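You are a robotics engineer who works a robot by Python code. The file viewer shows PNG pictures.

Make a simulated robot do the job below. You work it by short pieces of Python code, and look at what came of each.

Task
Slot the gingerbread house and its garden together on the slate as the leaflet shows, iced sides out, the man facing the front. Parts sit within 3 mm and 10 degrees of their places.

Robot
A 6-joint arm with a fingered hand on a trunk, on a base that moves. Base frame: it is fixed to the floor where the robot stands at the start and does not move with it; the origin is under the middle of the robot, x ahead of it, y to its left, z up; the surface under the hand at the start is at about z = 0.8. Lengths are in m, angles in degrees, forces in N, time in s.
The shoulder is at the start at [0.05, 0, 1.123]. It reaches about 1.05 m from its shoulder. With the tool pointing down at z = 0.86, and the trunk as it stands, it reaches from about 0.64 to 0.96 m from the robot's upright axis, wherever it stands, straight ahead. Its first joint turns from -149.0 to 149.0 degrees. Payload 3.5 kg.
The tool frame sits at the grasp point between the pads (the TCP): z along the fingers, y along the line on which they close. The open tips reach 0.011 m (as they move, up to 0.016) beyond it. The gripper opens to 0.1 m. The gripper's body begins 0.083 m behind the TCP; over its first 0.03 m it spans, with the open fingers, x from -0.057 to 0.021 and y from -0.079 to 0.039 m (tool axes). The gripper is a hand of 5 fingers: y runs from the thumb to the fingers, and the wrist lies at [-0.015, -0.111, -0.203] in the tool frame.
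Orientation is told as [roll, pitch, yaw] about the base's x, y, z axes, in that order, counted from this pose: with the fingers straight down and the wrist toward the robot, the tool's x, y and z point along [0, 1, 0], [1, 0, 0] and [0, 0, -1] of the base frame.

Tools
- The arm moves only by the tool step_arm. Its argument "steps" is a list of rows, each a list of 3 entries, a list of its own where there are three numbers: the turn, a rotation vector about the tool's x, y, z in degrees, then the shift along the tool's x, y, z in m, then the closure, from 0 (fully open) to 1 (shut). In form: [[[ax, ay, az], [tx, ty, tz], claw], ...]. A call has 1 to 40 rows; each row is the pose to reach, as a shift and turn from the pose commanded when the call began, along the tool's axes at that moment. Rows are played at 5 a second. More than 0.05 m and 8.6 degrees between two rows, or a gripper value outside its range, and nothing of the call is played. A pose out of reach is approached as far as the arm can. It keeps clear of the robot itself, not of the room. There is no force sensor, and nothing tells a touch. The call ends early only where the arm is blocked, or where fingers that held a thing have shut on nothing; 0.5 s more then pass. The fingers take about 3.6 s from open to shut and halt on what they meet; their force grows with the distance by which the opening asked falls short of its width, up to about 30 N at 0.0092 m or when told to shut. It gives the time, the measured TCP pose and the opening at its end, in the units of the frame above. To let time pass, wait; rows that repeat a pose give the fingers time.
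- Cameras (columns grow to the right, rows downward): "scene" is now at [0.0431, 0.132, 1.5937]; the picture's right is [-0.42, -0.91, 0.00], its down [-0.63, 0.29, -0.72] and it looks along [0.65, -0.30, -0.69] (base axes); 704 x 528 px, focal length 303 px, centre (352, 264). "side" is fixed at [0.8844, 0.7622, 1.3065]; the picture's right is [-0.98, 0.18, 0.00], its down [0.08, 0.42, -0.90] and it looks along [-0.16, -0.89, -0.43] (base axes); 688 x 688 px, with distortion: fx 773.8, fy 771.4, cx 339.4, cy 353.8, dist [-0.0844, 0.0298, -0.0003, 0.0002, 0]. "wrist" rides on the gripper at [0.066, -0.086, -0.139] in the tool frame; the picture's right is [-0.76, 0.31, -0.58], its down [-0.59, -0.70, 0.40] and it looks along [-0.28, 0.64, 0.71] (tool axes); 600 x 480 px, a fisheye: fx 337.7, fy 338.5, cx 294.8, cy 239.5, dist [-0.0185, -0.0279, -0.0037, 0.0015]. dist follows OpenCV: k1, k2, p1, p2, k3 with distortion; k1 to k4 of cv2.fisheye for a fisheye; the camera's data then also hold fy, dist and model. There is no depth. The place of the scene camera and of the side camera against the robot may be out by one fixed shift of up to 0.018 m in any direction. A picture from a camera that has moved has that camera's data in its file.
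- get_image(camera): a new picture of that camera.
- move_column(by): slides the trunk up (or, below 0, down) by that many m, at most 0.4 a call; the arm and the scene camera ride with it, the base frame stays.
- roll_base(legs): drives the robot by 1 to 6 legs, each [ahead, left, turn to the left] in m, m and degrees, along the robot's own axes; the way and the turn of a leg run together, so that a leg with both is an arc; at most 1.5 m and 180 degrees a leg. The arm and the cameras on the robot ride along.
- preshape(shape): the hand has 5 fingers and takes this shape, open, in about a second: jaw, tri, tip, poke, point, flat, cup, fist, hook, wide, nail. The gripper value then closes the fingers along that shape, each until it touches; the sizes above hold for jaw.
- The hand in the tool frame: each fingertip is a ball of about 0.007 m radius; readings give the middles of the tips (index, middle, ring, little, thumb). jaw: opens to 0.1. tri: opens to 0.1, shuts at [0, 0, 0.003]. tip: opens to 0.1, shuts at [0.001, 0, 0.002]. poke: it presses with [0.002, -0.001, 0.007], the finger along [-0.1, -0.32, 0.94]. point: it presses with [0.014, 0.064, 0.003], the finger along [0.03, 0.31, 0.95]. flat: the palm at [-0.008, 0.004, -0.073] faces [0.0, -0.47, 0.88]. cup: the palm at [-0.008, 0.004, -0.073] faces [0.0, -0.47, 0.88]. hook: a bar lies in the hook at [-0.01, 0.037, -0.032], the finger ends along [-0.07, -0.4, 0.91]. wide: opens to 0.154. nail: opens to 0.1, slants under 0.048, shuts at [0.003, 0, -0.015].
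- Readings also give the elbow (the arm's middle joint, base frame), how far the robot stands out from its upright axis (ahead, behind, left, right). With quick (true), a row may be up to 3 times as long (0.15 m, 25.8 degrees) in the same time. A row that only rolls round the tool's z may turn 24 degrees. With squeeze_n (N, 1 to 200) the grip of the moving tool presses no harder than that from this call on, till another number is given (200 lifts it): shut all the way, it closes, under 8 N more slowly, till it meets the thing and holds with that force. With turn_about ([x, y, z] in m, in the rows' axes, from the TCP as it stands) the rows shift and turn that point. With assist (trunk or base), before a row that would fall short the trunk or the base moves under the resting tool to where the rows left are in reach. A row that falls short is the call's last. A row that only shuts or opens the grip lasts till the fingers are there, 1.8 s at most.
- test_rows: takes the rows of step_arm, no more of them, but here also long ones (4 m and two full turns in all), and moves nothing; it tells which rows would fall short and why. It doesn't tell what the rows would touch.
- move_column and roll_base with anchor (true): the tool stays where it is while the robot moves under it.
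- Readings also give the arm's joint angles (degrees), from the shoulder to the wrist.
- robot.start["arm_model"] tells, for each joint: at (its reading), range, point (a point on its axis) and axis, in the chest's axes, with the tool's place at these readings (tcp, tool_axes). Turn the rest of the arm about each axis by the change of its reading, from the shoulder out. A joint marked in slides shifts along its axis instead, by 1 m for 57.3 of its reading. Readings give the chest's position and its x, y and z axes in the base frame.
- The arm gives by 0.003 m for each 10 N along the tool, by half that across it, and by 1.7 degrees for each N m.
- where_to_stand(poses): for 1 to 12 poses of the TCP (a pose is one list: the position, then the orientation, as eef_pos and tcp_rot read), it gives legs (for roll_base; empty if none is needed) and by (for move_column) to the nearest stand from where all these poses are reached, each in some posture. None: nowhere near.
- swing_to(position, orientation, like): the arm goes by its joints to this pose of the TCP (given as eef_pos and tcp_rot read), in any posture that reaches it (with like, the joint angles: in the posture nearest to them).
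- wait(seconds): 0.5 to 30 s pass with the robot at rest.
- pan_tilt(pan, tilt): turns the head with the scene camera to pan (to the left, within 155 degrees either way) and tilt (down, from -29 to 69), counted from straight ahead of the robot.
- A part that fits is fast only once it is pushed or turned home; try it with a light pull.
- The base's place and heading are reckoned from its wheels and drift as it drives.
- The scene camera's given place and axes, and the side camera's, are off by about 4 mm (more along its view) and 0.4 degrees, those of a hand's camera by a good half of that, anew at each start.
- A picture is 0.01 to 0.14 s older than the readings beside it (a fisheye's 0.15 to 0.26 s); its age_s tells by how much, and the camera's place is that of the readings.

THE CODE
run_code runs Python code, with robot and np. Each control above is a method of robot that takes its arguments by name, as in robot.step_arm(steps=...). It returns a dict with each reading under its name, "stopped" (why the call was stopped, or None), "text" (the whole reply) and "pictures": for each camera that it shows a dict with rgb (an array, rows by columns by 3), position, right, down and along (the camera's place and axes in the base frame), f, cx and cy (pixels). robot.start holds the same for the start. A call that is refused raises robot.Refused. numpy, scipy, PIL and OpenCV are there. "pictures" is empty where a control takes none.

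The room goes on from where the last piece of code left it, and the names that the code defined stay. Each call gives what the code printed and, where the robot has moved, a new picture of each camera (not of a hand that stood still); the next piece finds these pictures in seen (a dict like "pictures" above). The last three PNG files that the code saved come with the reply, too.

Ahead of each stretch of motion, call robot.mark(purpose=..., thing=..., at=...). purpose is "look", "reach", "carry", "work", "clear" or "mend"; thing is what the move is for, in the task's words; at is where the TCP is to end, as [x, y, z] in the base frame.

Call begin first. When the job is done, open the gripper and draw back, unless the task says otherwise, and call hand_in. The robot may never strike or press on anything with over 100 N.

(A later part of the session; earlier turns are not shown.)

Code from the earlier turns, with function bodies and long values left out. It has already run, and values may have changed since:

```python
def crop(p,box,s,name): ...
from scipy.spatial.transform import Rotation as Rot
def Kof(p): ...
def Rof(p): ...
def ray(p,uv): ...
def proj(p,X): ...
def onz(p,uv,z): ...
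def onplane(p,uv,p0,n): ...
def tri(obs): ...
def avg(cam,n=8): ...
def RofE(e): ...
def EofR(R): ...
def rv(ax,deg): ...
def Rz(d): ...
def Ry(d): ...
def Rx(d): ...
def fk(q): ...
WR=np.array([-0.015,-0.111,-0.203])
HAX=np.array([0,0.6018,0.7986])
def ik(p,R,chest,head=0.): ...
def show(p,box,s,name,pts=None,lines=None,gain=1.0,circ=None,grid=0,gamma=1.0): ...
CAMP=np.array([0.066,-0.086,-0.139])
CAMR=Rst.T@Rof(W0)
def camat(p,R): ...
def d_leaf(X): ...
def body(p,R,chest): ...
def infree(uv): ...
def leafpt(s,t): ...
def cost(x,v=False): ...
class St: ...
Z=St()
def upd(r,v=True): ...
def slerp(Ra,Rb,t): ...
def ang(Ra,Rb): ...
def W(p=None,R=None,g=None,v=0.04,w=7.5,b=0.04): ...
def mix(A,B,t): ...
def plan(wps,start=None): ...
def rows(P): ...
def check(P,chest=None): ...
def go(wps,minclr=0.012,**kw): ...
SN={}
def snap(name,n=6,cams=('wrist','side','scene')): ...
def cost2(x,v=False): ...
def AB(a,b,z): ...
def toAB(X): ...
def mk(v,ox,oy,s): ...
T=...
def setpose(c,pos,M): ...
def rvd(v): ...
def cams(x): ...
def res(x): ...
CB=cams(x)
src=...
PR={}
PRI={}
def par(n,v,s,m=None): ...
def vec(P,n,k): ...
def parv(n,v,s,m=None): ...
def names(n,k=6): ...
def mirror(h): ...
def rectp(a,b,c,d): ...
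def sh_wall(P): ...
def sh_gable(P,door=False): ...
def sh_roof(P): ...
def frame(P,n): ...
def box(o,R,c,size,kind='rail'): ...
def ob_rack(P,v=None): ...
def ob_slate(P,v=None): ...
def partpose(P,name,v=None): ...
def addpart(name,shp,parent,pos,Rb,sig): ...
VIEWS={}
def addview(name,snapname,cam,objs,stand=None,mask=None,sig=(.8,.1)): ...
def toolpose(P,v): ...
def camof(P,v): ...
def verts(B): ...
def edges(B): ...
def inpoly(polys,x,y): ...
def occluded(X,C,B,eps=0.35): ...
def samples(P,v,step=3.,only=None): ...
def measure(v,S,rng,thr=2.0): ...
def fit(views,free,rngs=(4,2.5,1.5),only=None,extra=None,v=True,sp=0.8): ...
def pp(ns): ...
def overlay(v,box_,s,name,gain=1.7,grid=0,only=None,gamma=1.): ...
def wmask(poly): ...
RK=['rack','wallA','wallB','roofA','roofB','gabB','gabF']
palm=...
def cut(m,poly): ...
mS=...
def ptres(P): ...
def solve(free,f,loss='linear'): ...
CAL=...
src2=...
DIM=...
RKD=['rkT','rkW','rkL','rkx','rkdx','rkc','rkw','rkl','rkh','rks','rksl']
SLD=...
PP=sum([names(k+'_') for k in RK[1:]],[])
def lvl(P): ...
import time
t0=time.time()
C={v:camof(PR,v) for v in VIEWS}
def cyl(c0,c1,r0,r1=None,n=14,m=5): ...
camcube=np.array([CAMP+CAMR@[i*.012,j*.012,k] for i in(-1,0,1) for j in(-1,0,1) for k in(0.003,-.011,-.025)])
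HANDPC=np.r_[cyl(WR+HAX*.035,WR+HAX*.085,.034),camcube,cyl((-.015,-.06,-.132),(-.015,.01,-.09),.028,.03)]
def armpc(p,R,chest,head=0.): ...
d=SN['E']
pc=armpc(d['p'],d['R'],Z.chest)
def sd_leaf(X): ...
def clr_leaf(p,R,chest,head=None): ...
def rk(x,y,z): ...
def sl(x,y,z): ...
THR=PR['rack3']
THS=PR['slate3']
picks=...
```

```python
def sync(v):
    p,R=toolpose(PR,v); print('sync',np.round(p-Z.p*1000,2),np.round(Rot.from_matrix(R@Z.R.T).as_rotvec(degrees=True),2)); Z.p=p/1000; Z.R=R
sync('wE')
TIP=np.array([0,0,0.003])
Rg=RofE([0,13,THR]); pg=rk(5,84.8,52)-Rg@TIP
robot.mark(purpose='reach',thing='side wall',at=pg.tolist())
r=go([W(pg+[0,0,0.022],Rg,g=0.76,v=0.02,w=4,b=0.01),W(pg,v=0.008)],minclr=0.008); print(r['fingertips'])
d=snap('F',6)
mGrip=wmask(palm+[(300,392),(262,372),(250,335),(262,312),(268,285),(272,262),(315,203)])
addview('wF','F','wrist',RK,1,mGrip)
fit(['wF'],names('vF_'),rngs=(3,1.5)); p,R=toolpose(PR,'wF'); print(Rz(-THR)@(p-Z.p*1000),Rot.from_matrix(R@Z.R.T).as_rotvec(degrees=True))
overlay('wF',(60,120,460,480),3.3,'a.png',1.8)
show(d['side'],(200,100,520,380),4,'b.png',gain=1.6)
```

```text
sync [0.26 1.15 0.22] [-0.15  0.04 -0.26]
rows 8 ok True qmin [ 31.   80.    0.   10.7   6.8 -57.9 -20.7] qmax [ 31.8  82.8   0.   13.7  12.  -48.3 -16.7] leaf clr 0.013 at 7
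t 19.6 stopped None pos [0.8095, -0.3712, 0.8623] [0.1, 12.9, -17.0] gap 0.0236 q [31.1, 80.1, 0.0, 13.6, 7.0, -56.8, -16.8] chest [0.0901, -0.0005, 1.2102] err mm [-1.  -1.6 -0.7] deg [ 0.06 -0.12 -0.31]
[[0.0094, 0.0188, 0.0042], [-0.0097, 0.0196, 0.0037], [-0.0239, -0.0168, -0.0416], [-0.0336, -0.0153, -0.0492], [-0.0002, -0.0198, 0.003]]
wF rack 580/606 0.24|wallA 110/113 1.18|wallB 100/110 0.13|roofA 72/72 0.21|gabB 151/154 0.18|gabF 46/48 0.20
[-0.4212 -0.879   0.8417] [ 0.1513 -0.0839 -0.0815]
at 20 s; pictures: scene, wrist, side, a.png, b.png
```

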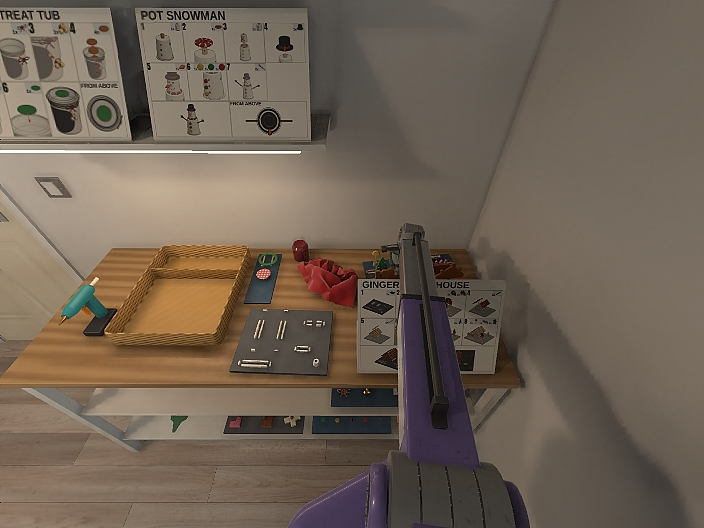

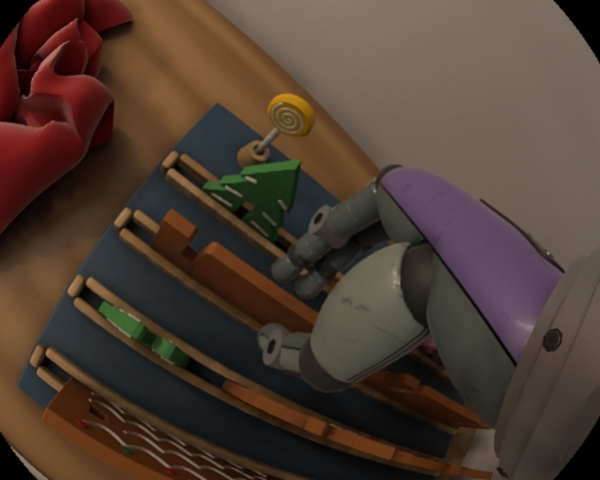

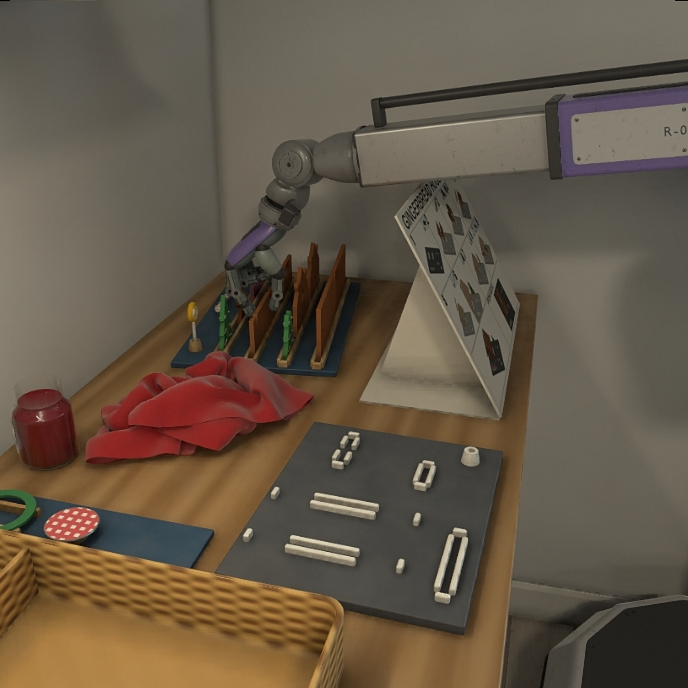

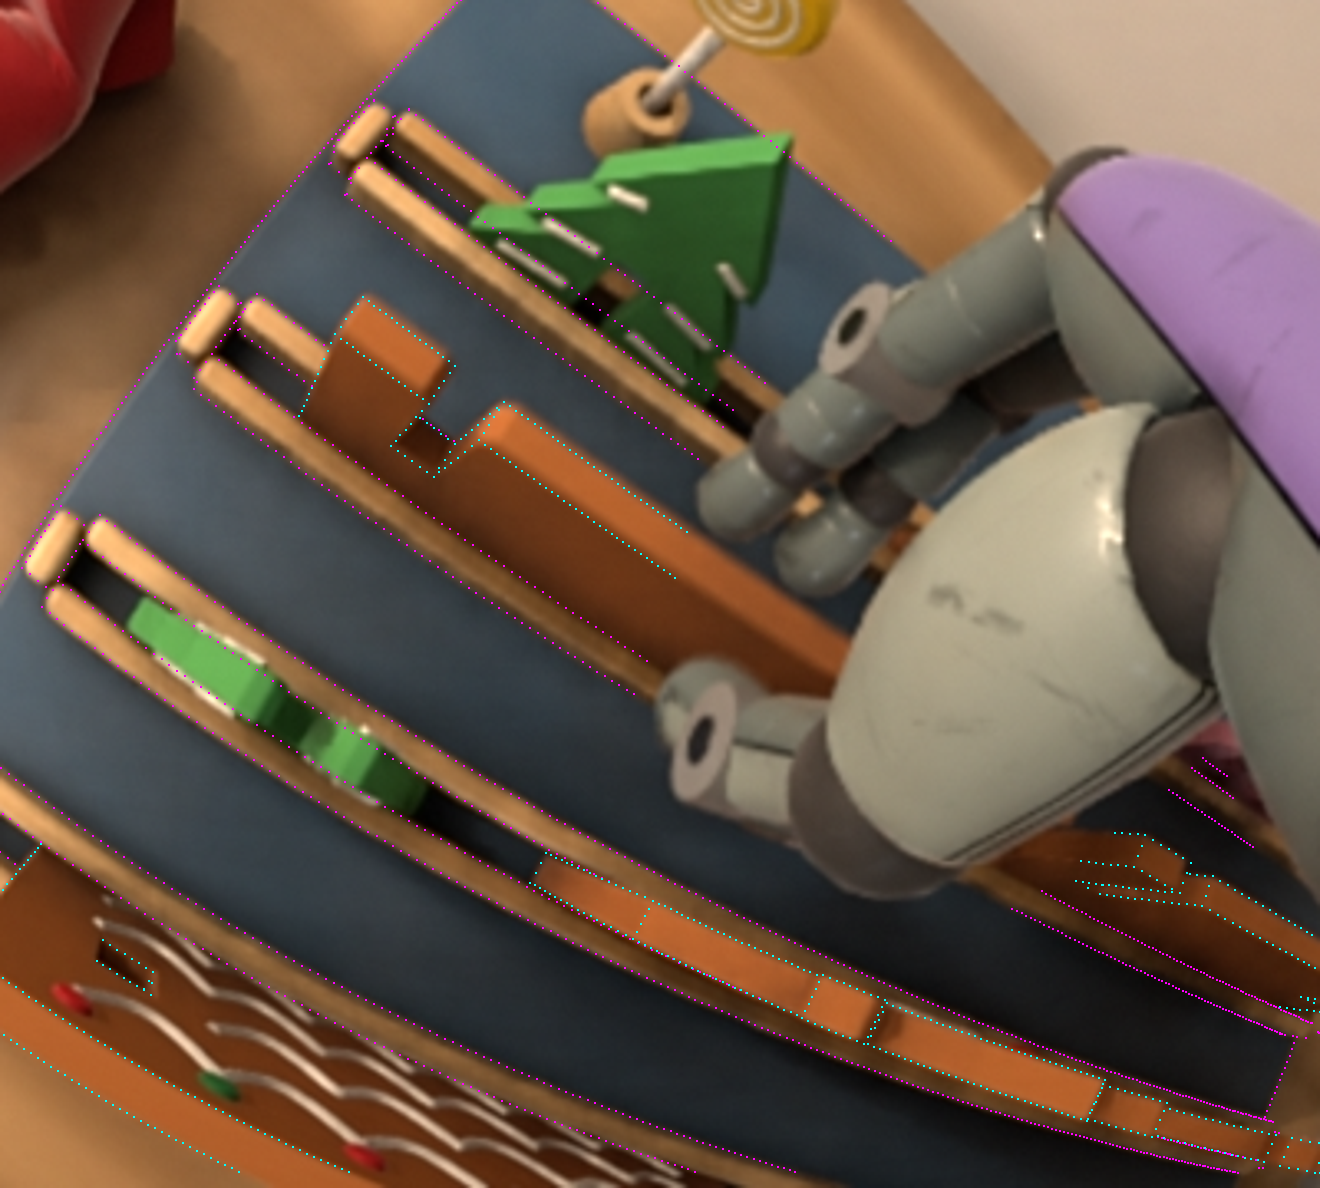

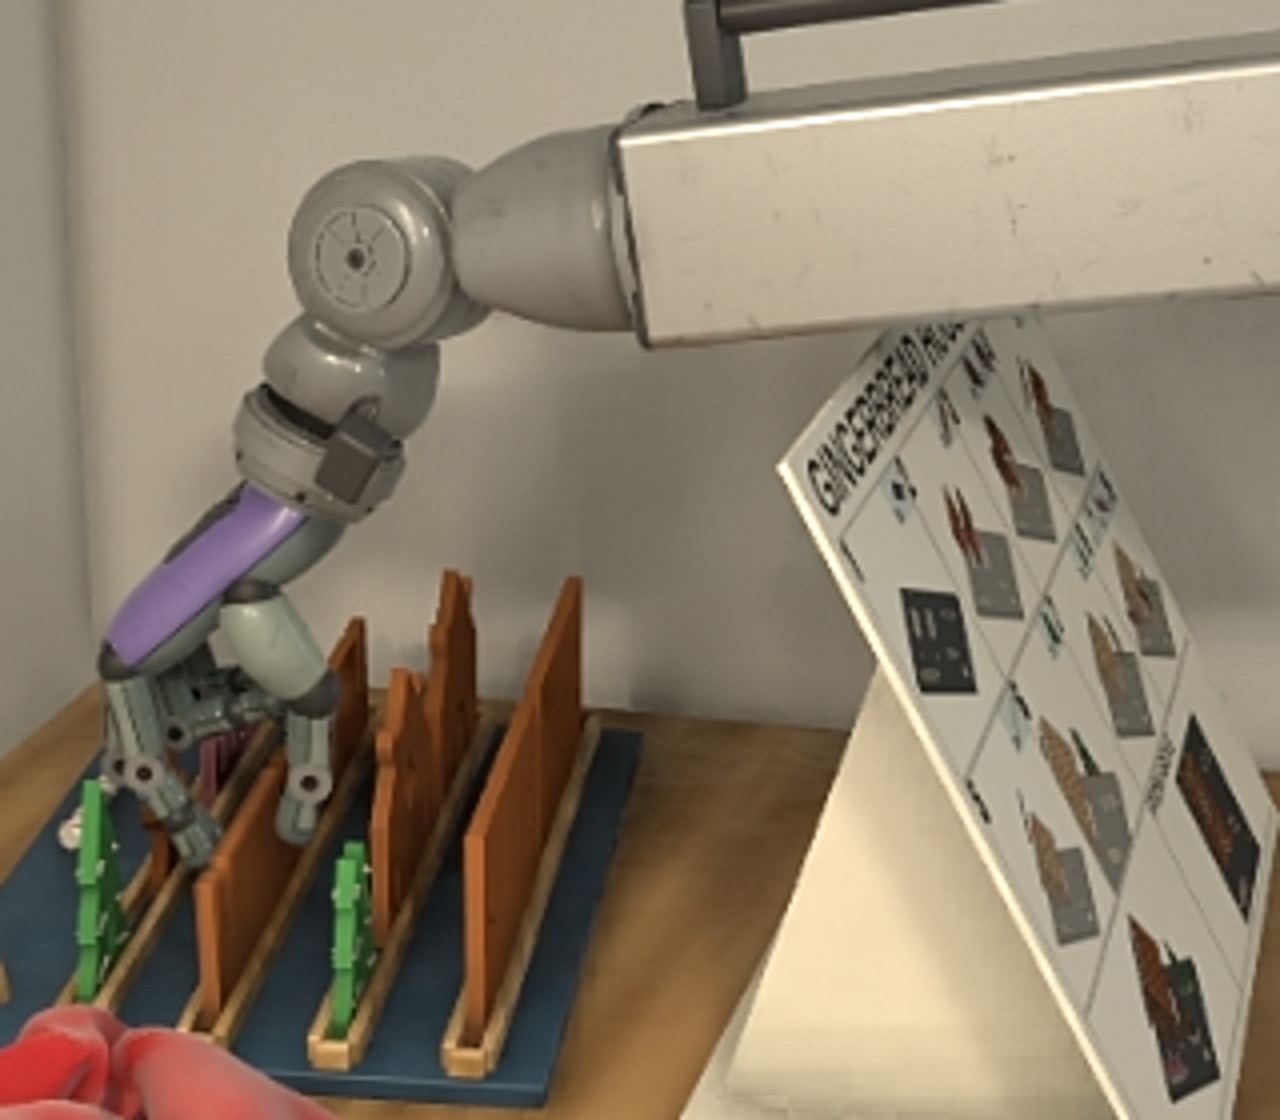

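```python
fit(list(VIEWS),CAL+names('vF_')+DIM+RKD+SLD+PP,rngs=(2,1.5,1.2),extra=lvl); pp(DIM); pp(CAL[:34]); pp(names('wallA_')); pp(RKD)
p,R=toolpose(PR,'wF'); o,Rr=frame(PR,'rack'); print('tip mid in rack',Rr.T@(p+R@TIP*1000-o))
def grip(g=1.0,n=2,**kw):
    r=robot.step_arm(steps=[[[0,0,0],[0,0,0],g]]*n,**kw); Z.g=g; upd(r); print(r['fingertips']); return r
r=grip(1.0,1,squeeze_n=14); print(r['text'])
d=snap('G',6)
show(d['wrist'],(100,160,400,420),4,'a.png',gain=1.8,grid=20)
show(d['side'],(200,220,360,380),7,'b.png',gain=1.6)
```

```text
w0 slate 250/269 0.15
w1 slate 324/330 0.21|rack 177/204 0.30|wallA 36/46 0.22|wallB 26/36 0.27|roofA 41/41 0.15|gabB 29/33 0.15|gabF 12/15 0.18
wA rack 84/95 0.18|wallB 32/35 0.32|roofA 72/75 0.08|roofB 79/80 0.15|gabB 78/91 0.23|gabF 70/79 0.15
wC rack 659/738 0.21|wallA 66/69 0.14|wallB 142/148 0.16|roofA 83/88 0.32|roofB 145/151 0.31|gabB 149/161 0.25|gabF 150/163 0.26
wD rack 645/766 0.33|wallA 70/76 0.22|wallB 107/116 0.30|roofA 110/115 0.12|roofB 135/140 0.13|gabB 127/143 0.20|gabF 125/144 0.28
wE rack 618/676 0.22|wallA 109/116 0.14|wallB 83/89 0.14|roofA 127/132 0.19|gabB 181/207 0.17|gabF 104/118 0.17
s0 rack 465/483 0.17|wallA 70/79 0.13|wallB 59/63 0.13|roofA 78/81 0.12|roofB 50/54 0.09|gabB 86/92 0.13|gabF 72/77 0.21|slate 705/705 0.13
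cE slate 268/275 0.16
wF rack 572/603 0.19|wallA 98/113 0.82|wallB 99/113 0.11|roofA 66/70 0.09|gabB 153/159 0.09|gabF 49/49 0.17
t=6.84(0.04)  wL=149.86(0.32)  wH=60.73(0.30)  sc=54.01(0.15)  sw=8.54(0.17)  whs=30.92(0.72)  gw=55.81(0.17)  gh=52.80(0.39)  ga=99.80(0.33)  gc=38.20(0.28)  gsw=9.38(0.50)  ghs=31.60(0.98)  td=39.85(0.16)  tw=8.34(0.20)  th=11.97(0.20)  ww=9.27(0.69)  w0=42.78(1.11)  w1=62.96(1.08)  rL=149.48(0.31)  rH=84.62(0.30)  rc=54.28(0.25)  hw=8.63(0.44)  hd=37.03(0.58)  hh=11.36(1.01)
side0=2.54(2.29)  side1=-4.20(2.51)  side2=7.24(2.51)  side3=0.03(0.06)  side4=-0.00(0.10)  side5=-0.31(0.08)  scene0=-3.56(4.02)  scene1=-5.69(5.43)  scene2=14.20(4.95)  scene3=-0.04(0.27)  scene4=-0.08(0.28)  scene5=-0.13(0.20)  he0=-0.12(1.30)  he1=1.85(1.00)  he2=0.46(1.99)  he3=-0.24(0.10)  he4=0.03(0.11)  he5=0.09(0.09)  stand0_0=2.72(0.93)  stand0_1=-0.50(1.08)  stand0_2=0.00(0.07)  wi0=-0.04(0.13)  wi1=0.01(0.61)  wi2=0.14(0.45)  wi3=0.06(0.09)  sf=0.04(0.21)  rack0=780.53(1.06)  rack1=-449.63(1.33)  rack2=807.94(2.04)  rack3=-16.73(0.10)  slate0=728.78(1.20)  slate1=94.48(1.45)  slate2=810.17(2.08)  slate3=-26.94(0.11)
wallA_0=5.09(0.39)  wallA_1=84.88(0.20)  wallA_2=0.00(0.05)  wallA_3=-0.00(0.05)  wallA_4=0.15(0.39)  wallA_5=-0.12(0.08)
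rkT=8.20(0.43)  rkW=249.31(0.41)  rkL=379.30(0.57)  rkx=-94.97(0.19)  rkdx=50.09(0.09)  rkc=7.15(0.04)  rkw=5.69(0.10)  rkl=359.40(0.61)  rkh=10.57(0.31)  rks=183.66(0.30)  rksl=13.33(0.38)
tip mid in rack [ 4.3261 84.1229 52.5328]
t 22.9 stopped None pos [0.8098, -0.372, 0.864] [0.1, 12.8, -16.9] gap 0.0059 q [31.1, 80.1, 0.0, 13.6, 7.2, -56.7, -17.0] chest [0.0902, -0.0005, 1.2102] err mm [-0.7 -2.4  1. ] deg [ 0.04 -0.22 -0.2 ]
[[0.008, 0.0101, 0.0033], [-0.0104, 0.0088, 0.0041], [-0.0227, -0.0193, -0.0481], [-0.0306, -0.0169, -0.0566], [0.0007, -0.0082, 0.0018]]
clock: 22.9
eef_pos: [0.8098, -0.372, 0.864]
tcp_rot: [0.1, 12.8, -16.9]
finger_gap: 0.0059
shape: tri
fingertips: [[0.008, 0.0101, 0.0033], [-0.0104, 0.0088, 0.0041], [-0.0227, -0.0193, -0.0481], [-0.0306, -0.0169, -0.0566], [0.0007, -0.0082, 0.0018]]
joint angles: [31.1, 80.1, 0.0, 13.6, 7.2, -56.7, -17.0]
elbow: [0.6609, -0.3158, 1.104]
joints allow a turn about the tool's z of: [100.0, -60.0]
trunk travel left (down, up): [-0.705, 0.005]
robot x, y, heading: [0.0882, -0.0029, 0.1]
stands out: [0.779, 0.318, 0.31, 0.441]
chest position: [0.0902, -0.0005, 1.2102]
chest axes: [[1.0, -0.0017, -0.001], [0.0017, 1.0, 0.0002], [0.001, -0.0003, 1.0]]
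head pan, tilt: [-24.9, 44.0]
at 23 s; pictures: scene, wrist, side, a.png, b.png
```

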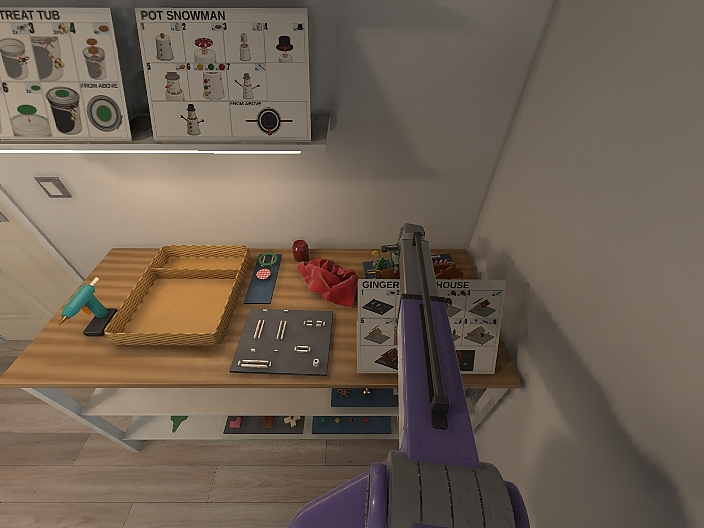

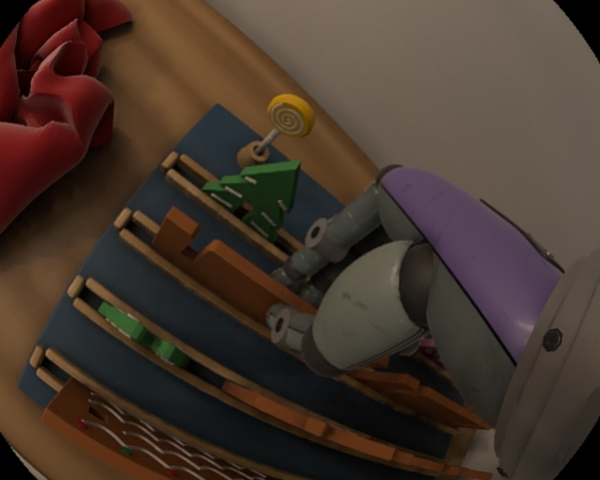

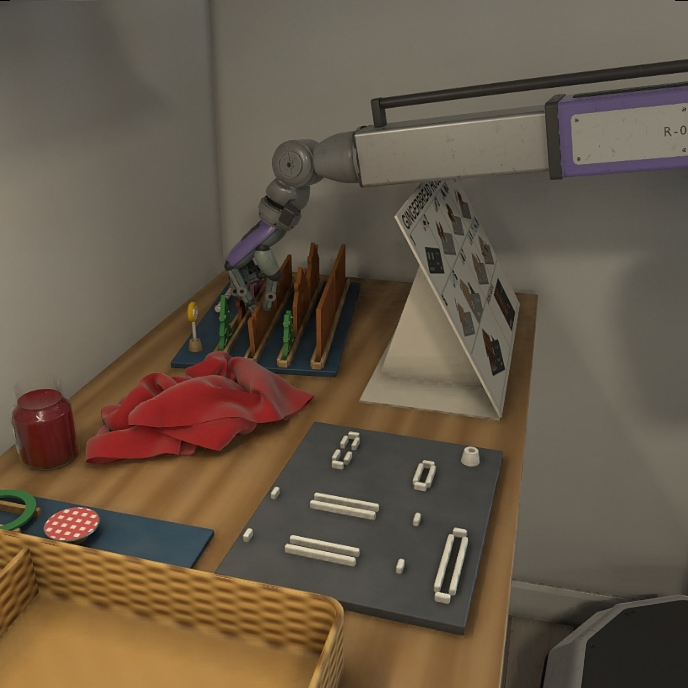

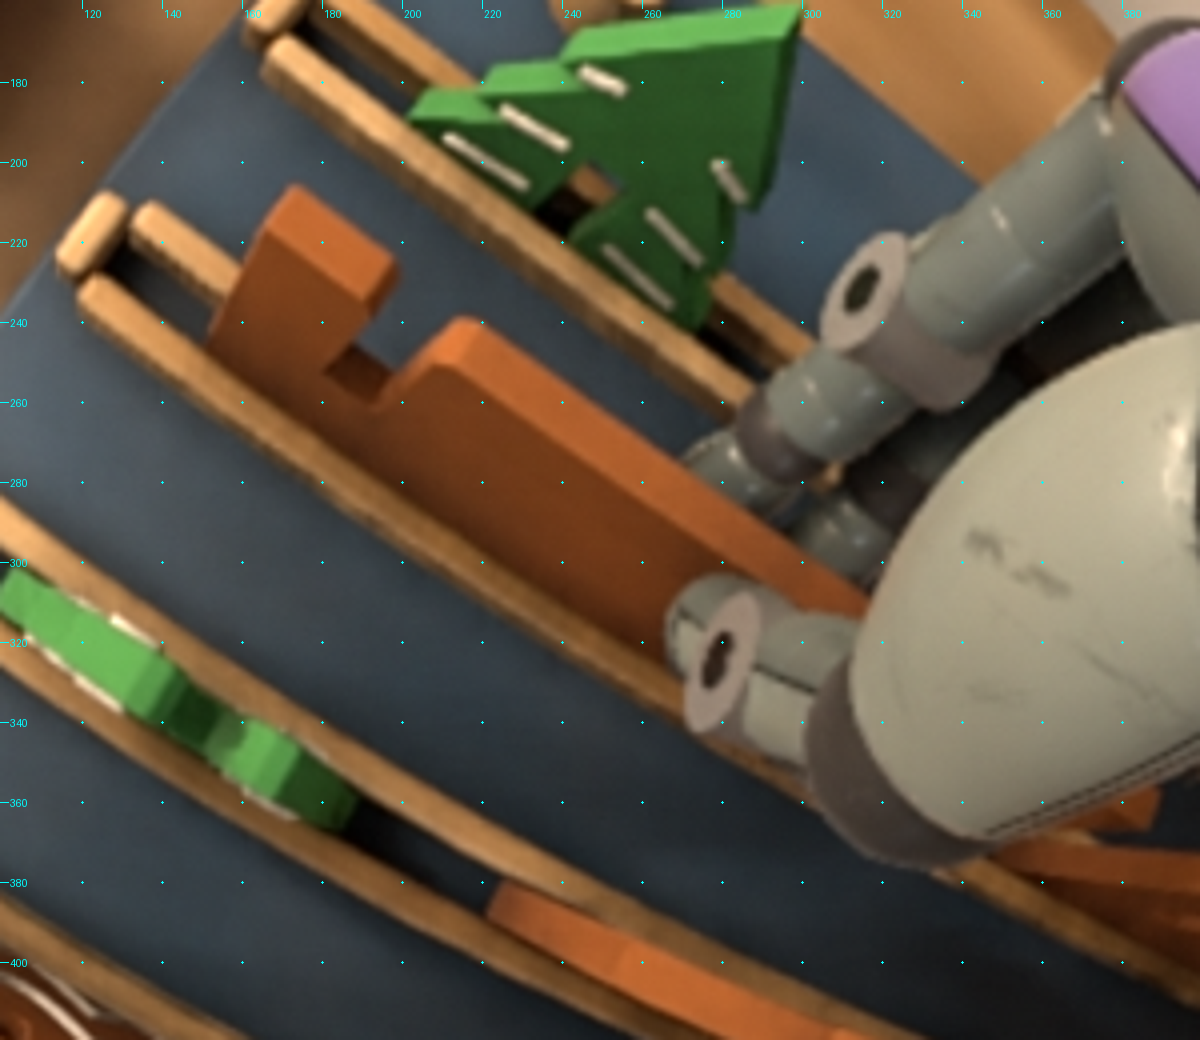

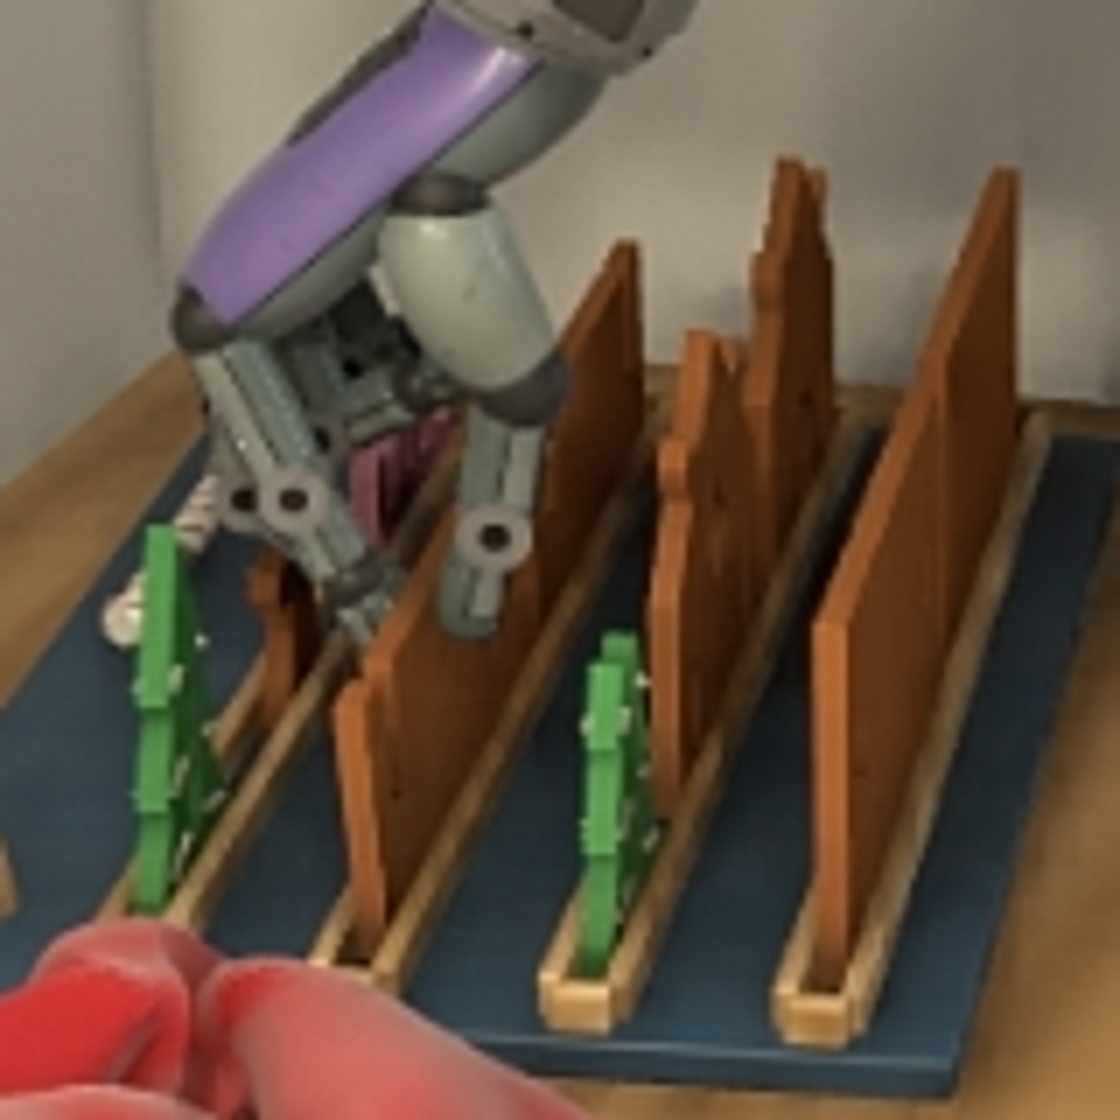

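```python
THR=PR['rack3']; THS=PR['slate3']
sync('wF')
Rh=RofE([0,7,THS-90]); ph=sl(30,17,52+24)-Rh@TIP
robot.mark(purpose='carry',thing='side wall',at=(ph-[0,0,0.024]).tolist())
wp=[W(Z.p+Rz(THR)@[0.003,0,0.022],v=0.008,b=0.008),W(rk(8,95,172),b=0.04),W(AB(0.78,0.30,0.985),RofE([0,9,THS-50]),b=0.1),W(ph+[0,0,0.04],Rh,b=0.03),W(ph,v=0.015)]
r=go(wp,minclr=0.008); print(r['fingertips'])
d=snap('H',6)
show(d['wrist'],(60,120,460,480),3.3,'a.png',gain=1.3,grid=20)
show(d['side'],(230,330,470,580),4.5,'b.png',gain=1.4)
```

```text
sync [-0.99 -0.89  0.44] [ 0.09 -0.08 -0.1 ]
rows 24 ok True qmin [ -15.5   80.1    0.     9.5  -28.4 -103.4  -16.8] qmax [ 31.2  89.4   0.   13.6   7.  -57.  132. ] leaf clr 0.014 at 0
t 25.5 stopped stopped in row 11: the held thing left the tool; the commanded pose is now the measured one pos [0.8253, -0.2008, 0.9792] [-0.4, 10.7, -48.4] gap 0.0003 q [13.8, 89.1, 0.0, 9.6, -16.1, -67.9, 37.6] chest [0.0904, 0.0002, 1.2107] err mm [  62.2 -296.5   90.1] deg [ 3.84  0.92 68.57]
clock: 25.5
eef_pos: [0.8253, -0.2008, 0.9792]
tcp_rot: [-0.4, 10.7, -48.4]
finger_gap: 0.0003
shape: tri
fingertips: [[0.0088, 0.0068, 0.0015], [-0.009, 0.0041, 0.0045], [-0.0238, -0.017, -0.0404], [-0.0338, -0.0162, -0.0486], [0.0013, -0.0038, 0.0028]]
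joint angles: [13.8, 89.1, 0.0, 9.6, -16.1, -67.9, 37.6]
elbow: [0.6705, -0.133, 1.2032]
joints allow a turn about the tool's z of: [80.0, -90.0]
trunk travel left (down, up): [-0.705, 0.005]
robot x, y, heading: [0.0882, -0.0029, 0.1]
stands out: [0.789, 0.318, 0.31, 0.31]
chest position: [0.0904, 0.0002, 1.2107]
chest axes: [[1.0, -0.002, -0.0009], [0.002, 1.0, -0.0005], [0.0009, 0.0005, 1.0]]
head pan, tilt: [-24.9, 44.0]
stopped in row 11: the held thing left the tool; the commanded pose is now the measured one
Traceback (most recent call last):
  File "code23", line 7, in <module>
    r=go(wp,minclr=0.008); print(r['fingertips'])
  File "code6", line 53, in go
    if r['stopped']: print(r['text']); raise RuntimeError('stopped')
                                       ^^^^^^^^^^^^^^^^^^^^^^^^^^^^^
RuntimeError: stopped
at 26 s; pictures: scene, wrist, side
```

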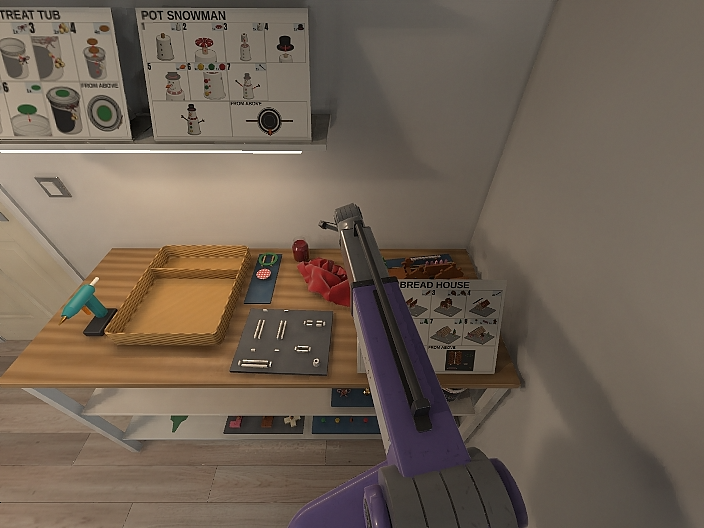

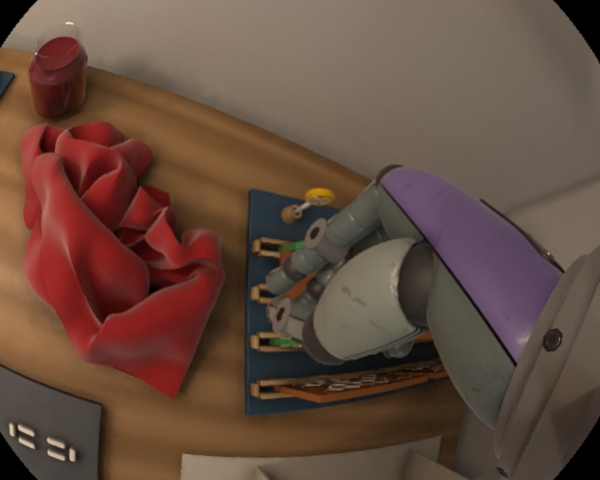

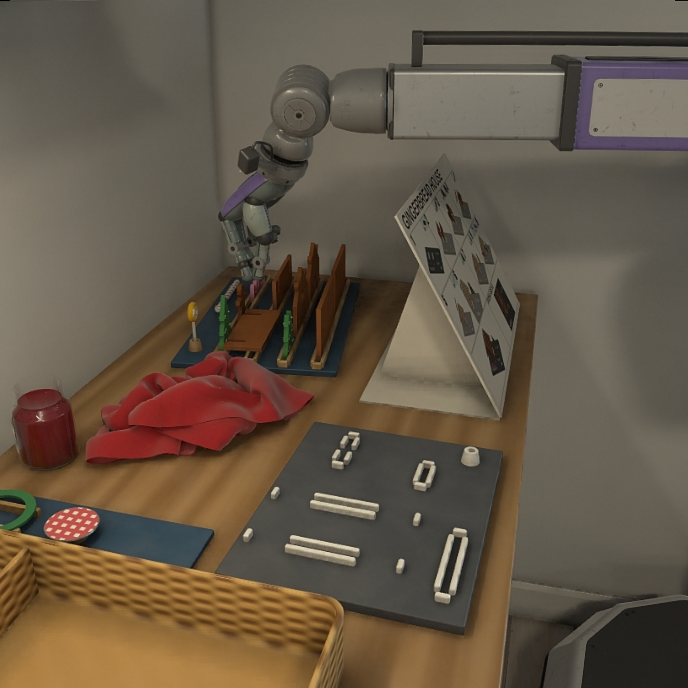

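```python
Pold=plan(wp,start=(toolpose(PR,'wF')[0]/1000,toolpose(PR,'wF')[1],1.0)); print([repr(float(g)) for p,R,g in Pold[:12]]); o,Rr=frame(PR,'rack'); print(np.round([Rr.T@(p*1000-o) for p,R,g in Pold[:12]],1))
r=Z.last; Z.p=np.array(r['eef_pos']); Z.R=RofE(r['tcp_rot']); Z.g=1.
d=snap('H',8)
mShut=wmask(palm[:-2]+[(400,362),(340,382),(300,364),(265,345),(260,310),(280,296),(264,274),(305,215)])
addview('wG','G','wrist',RK,1,mShut)
PRI.update({n:(PR[n],s) for n,s in zip(names('wallA_'),[2,2,1,1,5,2])})
fit(['wG'],names('vG_')+names('wallA_'),rngs=(4,2.5,1.5)); pp(names('wallA_'))
p,R=toolpose(PR,'wG'); ow,Rw=partpose(PR,'wallA'); print('tips in wall frame',(p+np.array(SN['G']['r']['fingertips'])@R.T*1000-ow)@Rw)
show(d['side'],(180,270,330,380),9,'a.png',gain=1.7,grid=10)
show(d['wrist'],(230,180,460,420),5,'b.png',gain=1.8,grid=10)
tips=(p+np.array(SN['G']['r']['fingertips'])@R.T*1000)/1000
show(dict(camof(PR,'s0'),rgb=SN['G']['side']['rgb']),(215,245,305,345),11,'c.png',gain=2,circ=[(t,.007) for t in tips])
```

```text
['1.0', '1.0', '1.0', '1.0', '1.0', '1.0', '1.0', '1.0', '1.0', '1.0', '1.0', '1.0']
[[  5.2  84.1  57. ]
 [  5.8  84.1  61.6]
 [  6.8  84.1  68.9]
 [  7.9  84.6  80.9]
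 [  8.   87.  102.6]
 [  8.   90.7 134. ]
 [  4.5 109.2 166.4]
 [ -3.9 145.3 172.9]
 [-12.4 181.4 173.5]
 [-21.  217.6 174.1]
 [-29.5 253.7 174.7]
 [-38.1 289.8 175.3]]
wG rack 576/602 0.21|wallA 113/125 0.11|wallB 127/129 0.15|roofA 68/69 0.08|gabB 156/156 0.13|gabF 47/47 0.18
wallA_0=4.01(0.47)  wallA_1=85.10(0.30)  wallA_2=0.15(0.74)  wallA_3=0.33(0.34)  wallA_4=3.94(0.40)  wallA_5=0.06(0.22)
tips in wall frame [[  7.2042   7.4245  49.7698]
 [  5.763  -10.975   49.2487]
 [-13.9123 -23.0352 105.2235]
 [-10.2356 -30.9124 113.2766]
 [-10.6539   0.1722  54.1199]]
at 26 s; pictures: a.png, b.png, c.png
```

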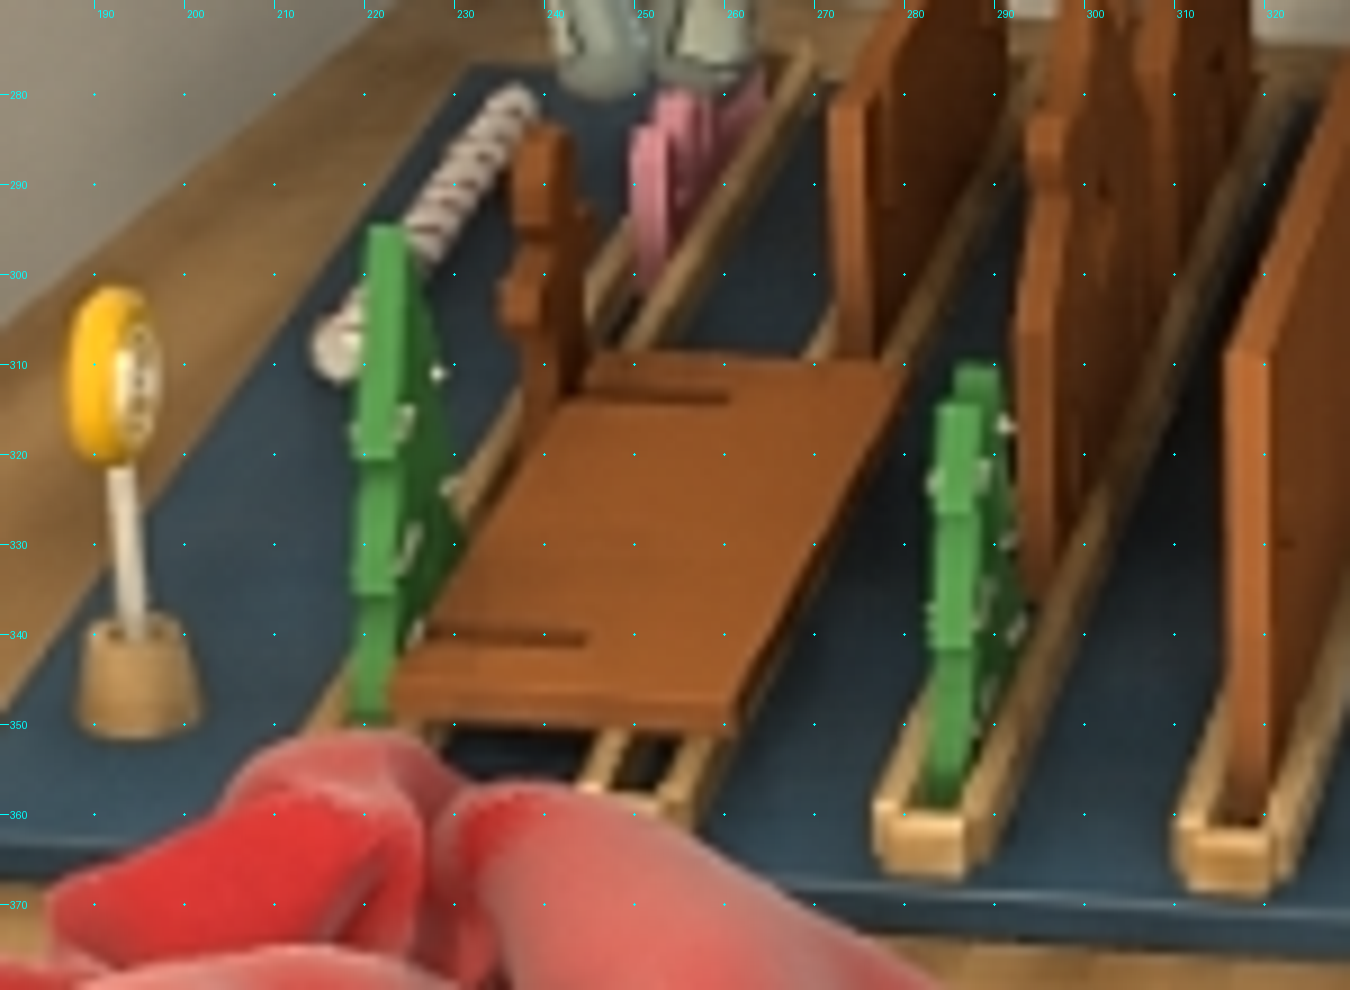

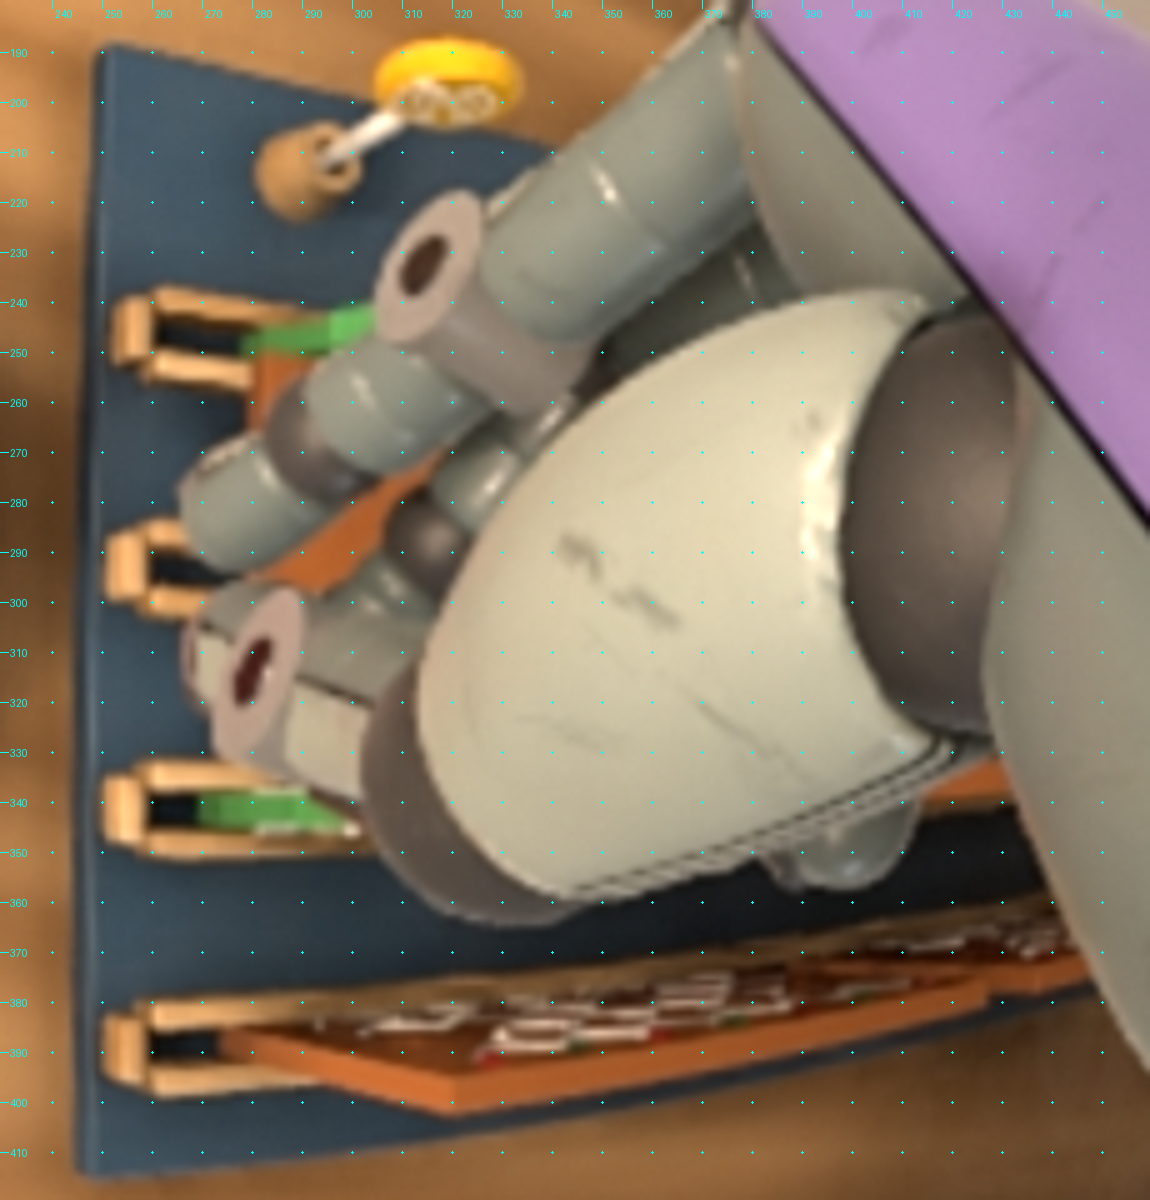

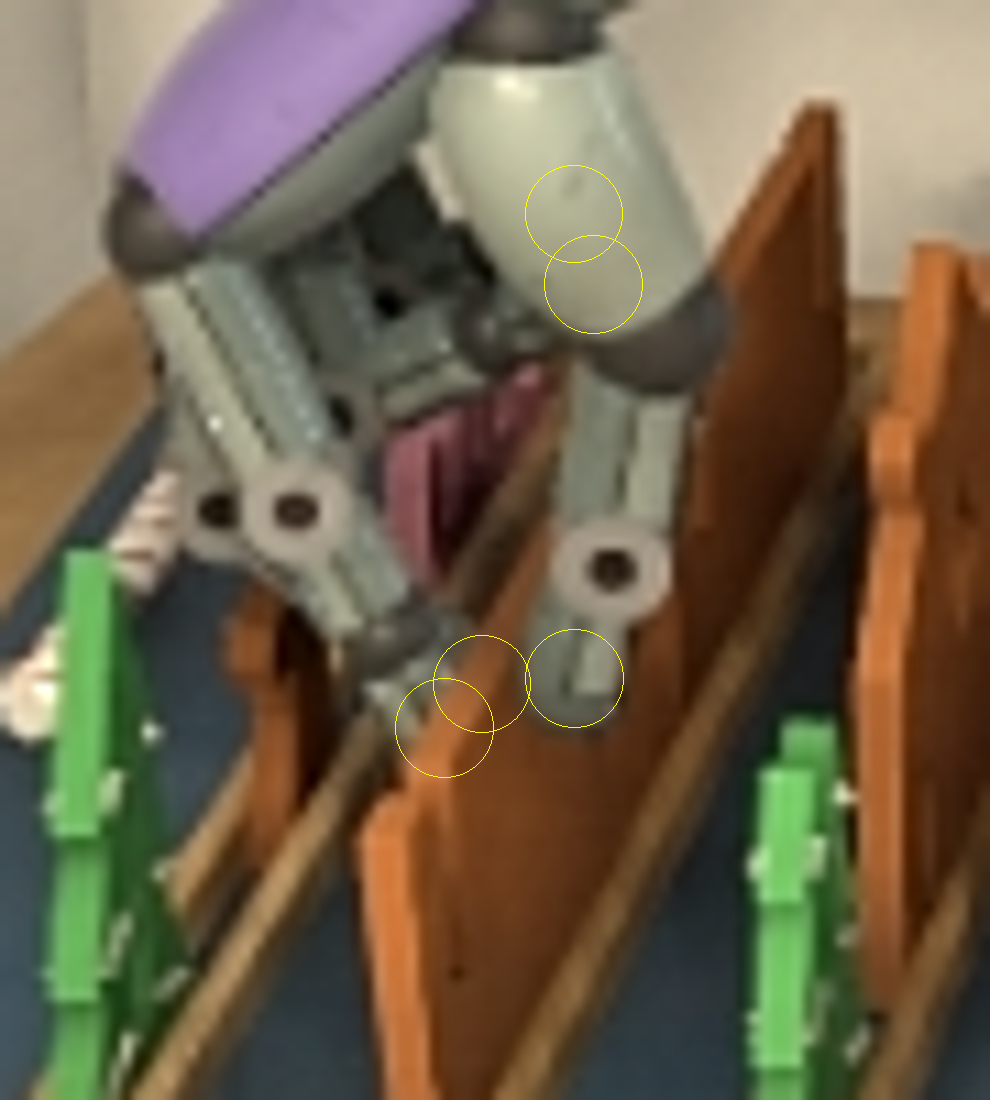

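```python
RK2=['rack','wallB','roofA','roofB','gabB','gabF']
addpart('wallA2','wall','rack',(-8,88,13),Ry(90),[4,6,1,2,2,3])
addview('wH','H','wrist',RK2+['wallA2','slate'],1,mShut)
addview('sH','H','side',RK2+['wallA2'],1,cut(cut(mS,[(200,0),(688,0),(688,160),(290,230),(280,284),(230,284)]),[(215,290),(228,290),(232,330),(224,342),(216,352)]))
fit(['wH'],names('vH_'),rngs=(3,1.5),only=RK2+['slate']); fit(['wH','sH'],names('wallA2_'),rngs=(4,2.5,1.5),only=['wallA2']); pp(names('wallA2_'))
sync('wH')
Rg=RofE([0,13,THR]); pg=rk(14.5,-85,45)-Rg@TIP
print(clr_leaf(pg,Rg,Z.chest))
robot.mark(purpose='reach',thing='side wall',at=pg.tolist())
wp=[W(rk(10,-80,135),Rg,g=0.76,b=0.04),W(rk(9,-85,50)-Rg@TIP,v=0.02,b=0.004),W(pg,g=0.86,v=0.004)]
r=go(wp,minclr=0.007); print(r['fingertips'])
d=snap('I',6); addview('wI','I','wrist',RK2+['wallA2'],1,mGrip)
fit(['wI'],names('vI_'),rngs=(3,1.5),only=['rack','roofA','roofB','gabB','gabF'])
addpart('wallB2','wall','rack',(5,-85,0),np.eye(3),[2,2,1,1,8,2]); PR['wallB2_4']=7; VIEWS['wI']['objs']=['rack','wallB2','wallA2','roofA','roofB','gabB','gabF']
fit(['wI'],names('wallB2_'),rngs=(6,4,2.5,1.5),only=['wallB2']); pp(names('wallB2_'))
fit(['wI','wH','sH'],names('wallA2_'),rngs=(4,2.5,1.5),only=['wallA2']); pp(names('wallA2_'))
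def tipsin(v,part):
    p,R=toolpose(PR,v); ow,Rw=partpose(PR,part,v); print('tips in part frame (idx,mid,thumb)',np.round(((p+np.array(SN[VIEWS[v]['snap']]['r']['fingertips'])@R.T*1000-ow)@Rw)[[0,1,4]],1).tolist())
tipsin('wI','wallB2')
overlay('wI',(20,100,420,440),3.4,'a.png',1.9)
```

```text
wH rack 142/289 0.79|roofA 112/123 0.77|roofB 2/15 0.80|slate 91/127 0.83
wH wallA2 2/2 0.14
sH wallA2 80/88 0.21
wallA2_0=-8.17(0.43)  wallA2_1=86.94(1.18)  wallA2_2=12.87(0.63)  wallA2_3=-2.55(0.23)  wallA2_4=0.71(0.68)  wallA2_5=-2.42(0.41)
sync [-0.13  0.35  0.04] [-0.07  0.09  0.12]
0.01082683515445148
rows 17 ok True qmin [ 14.7  80.3   0.    9.6 -15.5 -67.4 -30.7] qmax [ 43.4  88.9   0.   17.6  12.2 -59.1  36.1] leaf clr 0.011 at 16
t 29.8 stopped None pos [0.7706, -0.5363, 0.8568] [-0.1, 13.0, -17.0] gap 0.0141 q [43.1, 80.5, 0.0, 17.6, 12.1, -59.2, -30.5] chest [0.09, -0.001, 1.2103] err mm [ 0.  -0.9  0.9] deg [-0.09  0.03 -0.24]
[[0.0086, 0.0134, 0.0031], [-0.0088, 0.0136, 0.004], [-0.0242, -0.0167, -0.0412], [-0.0325, -0.0159, -0.0506], [0.0002, -0.0156, 0.003]]
wI rack 264/400 0.81|roofA 24/26 0.65|roofB 23/58 0.22|gabB 134/250 0.72|gabF 178/307 0.58
wI wallB2 77/115 0.22
wallB2_0=11.34(0.55)  wallB2_1=-85.32(0.35)  wallB2_2=-0.16(0.87)  wallB2_3=-0.71(0.39)  wallB2_4=-1.29(0.49)  wallB2_5=-0.08(0.25)
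wI wallA2 258/277 0.22
wH wallA2 1/1 0.68
sH wallA2 71/89 0.49
wallA2_0=-8.10(0.11)  wallA2_1=84.55(0.11)  wallA2_2=12.92(0.43)  wallA2_3=0.70(0.17)  wallA2_4=1.12(0.37)  wallA2_5=-0.31(0.10)
tips in part frame (idx,mid,thumb) [[16.8, 7.0, 41.1], [16.8, -10.4, 40.0], [-11.2, -1.6, 48.4]]
at 30 s; pictures: scene, wrist, side, a.png
```

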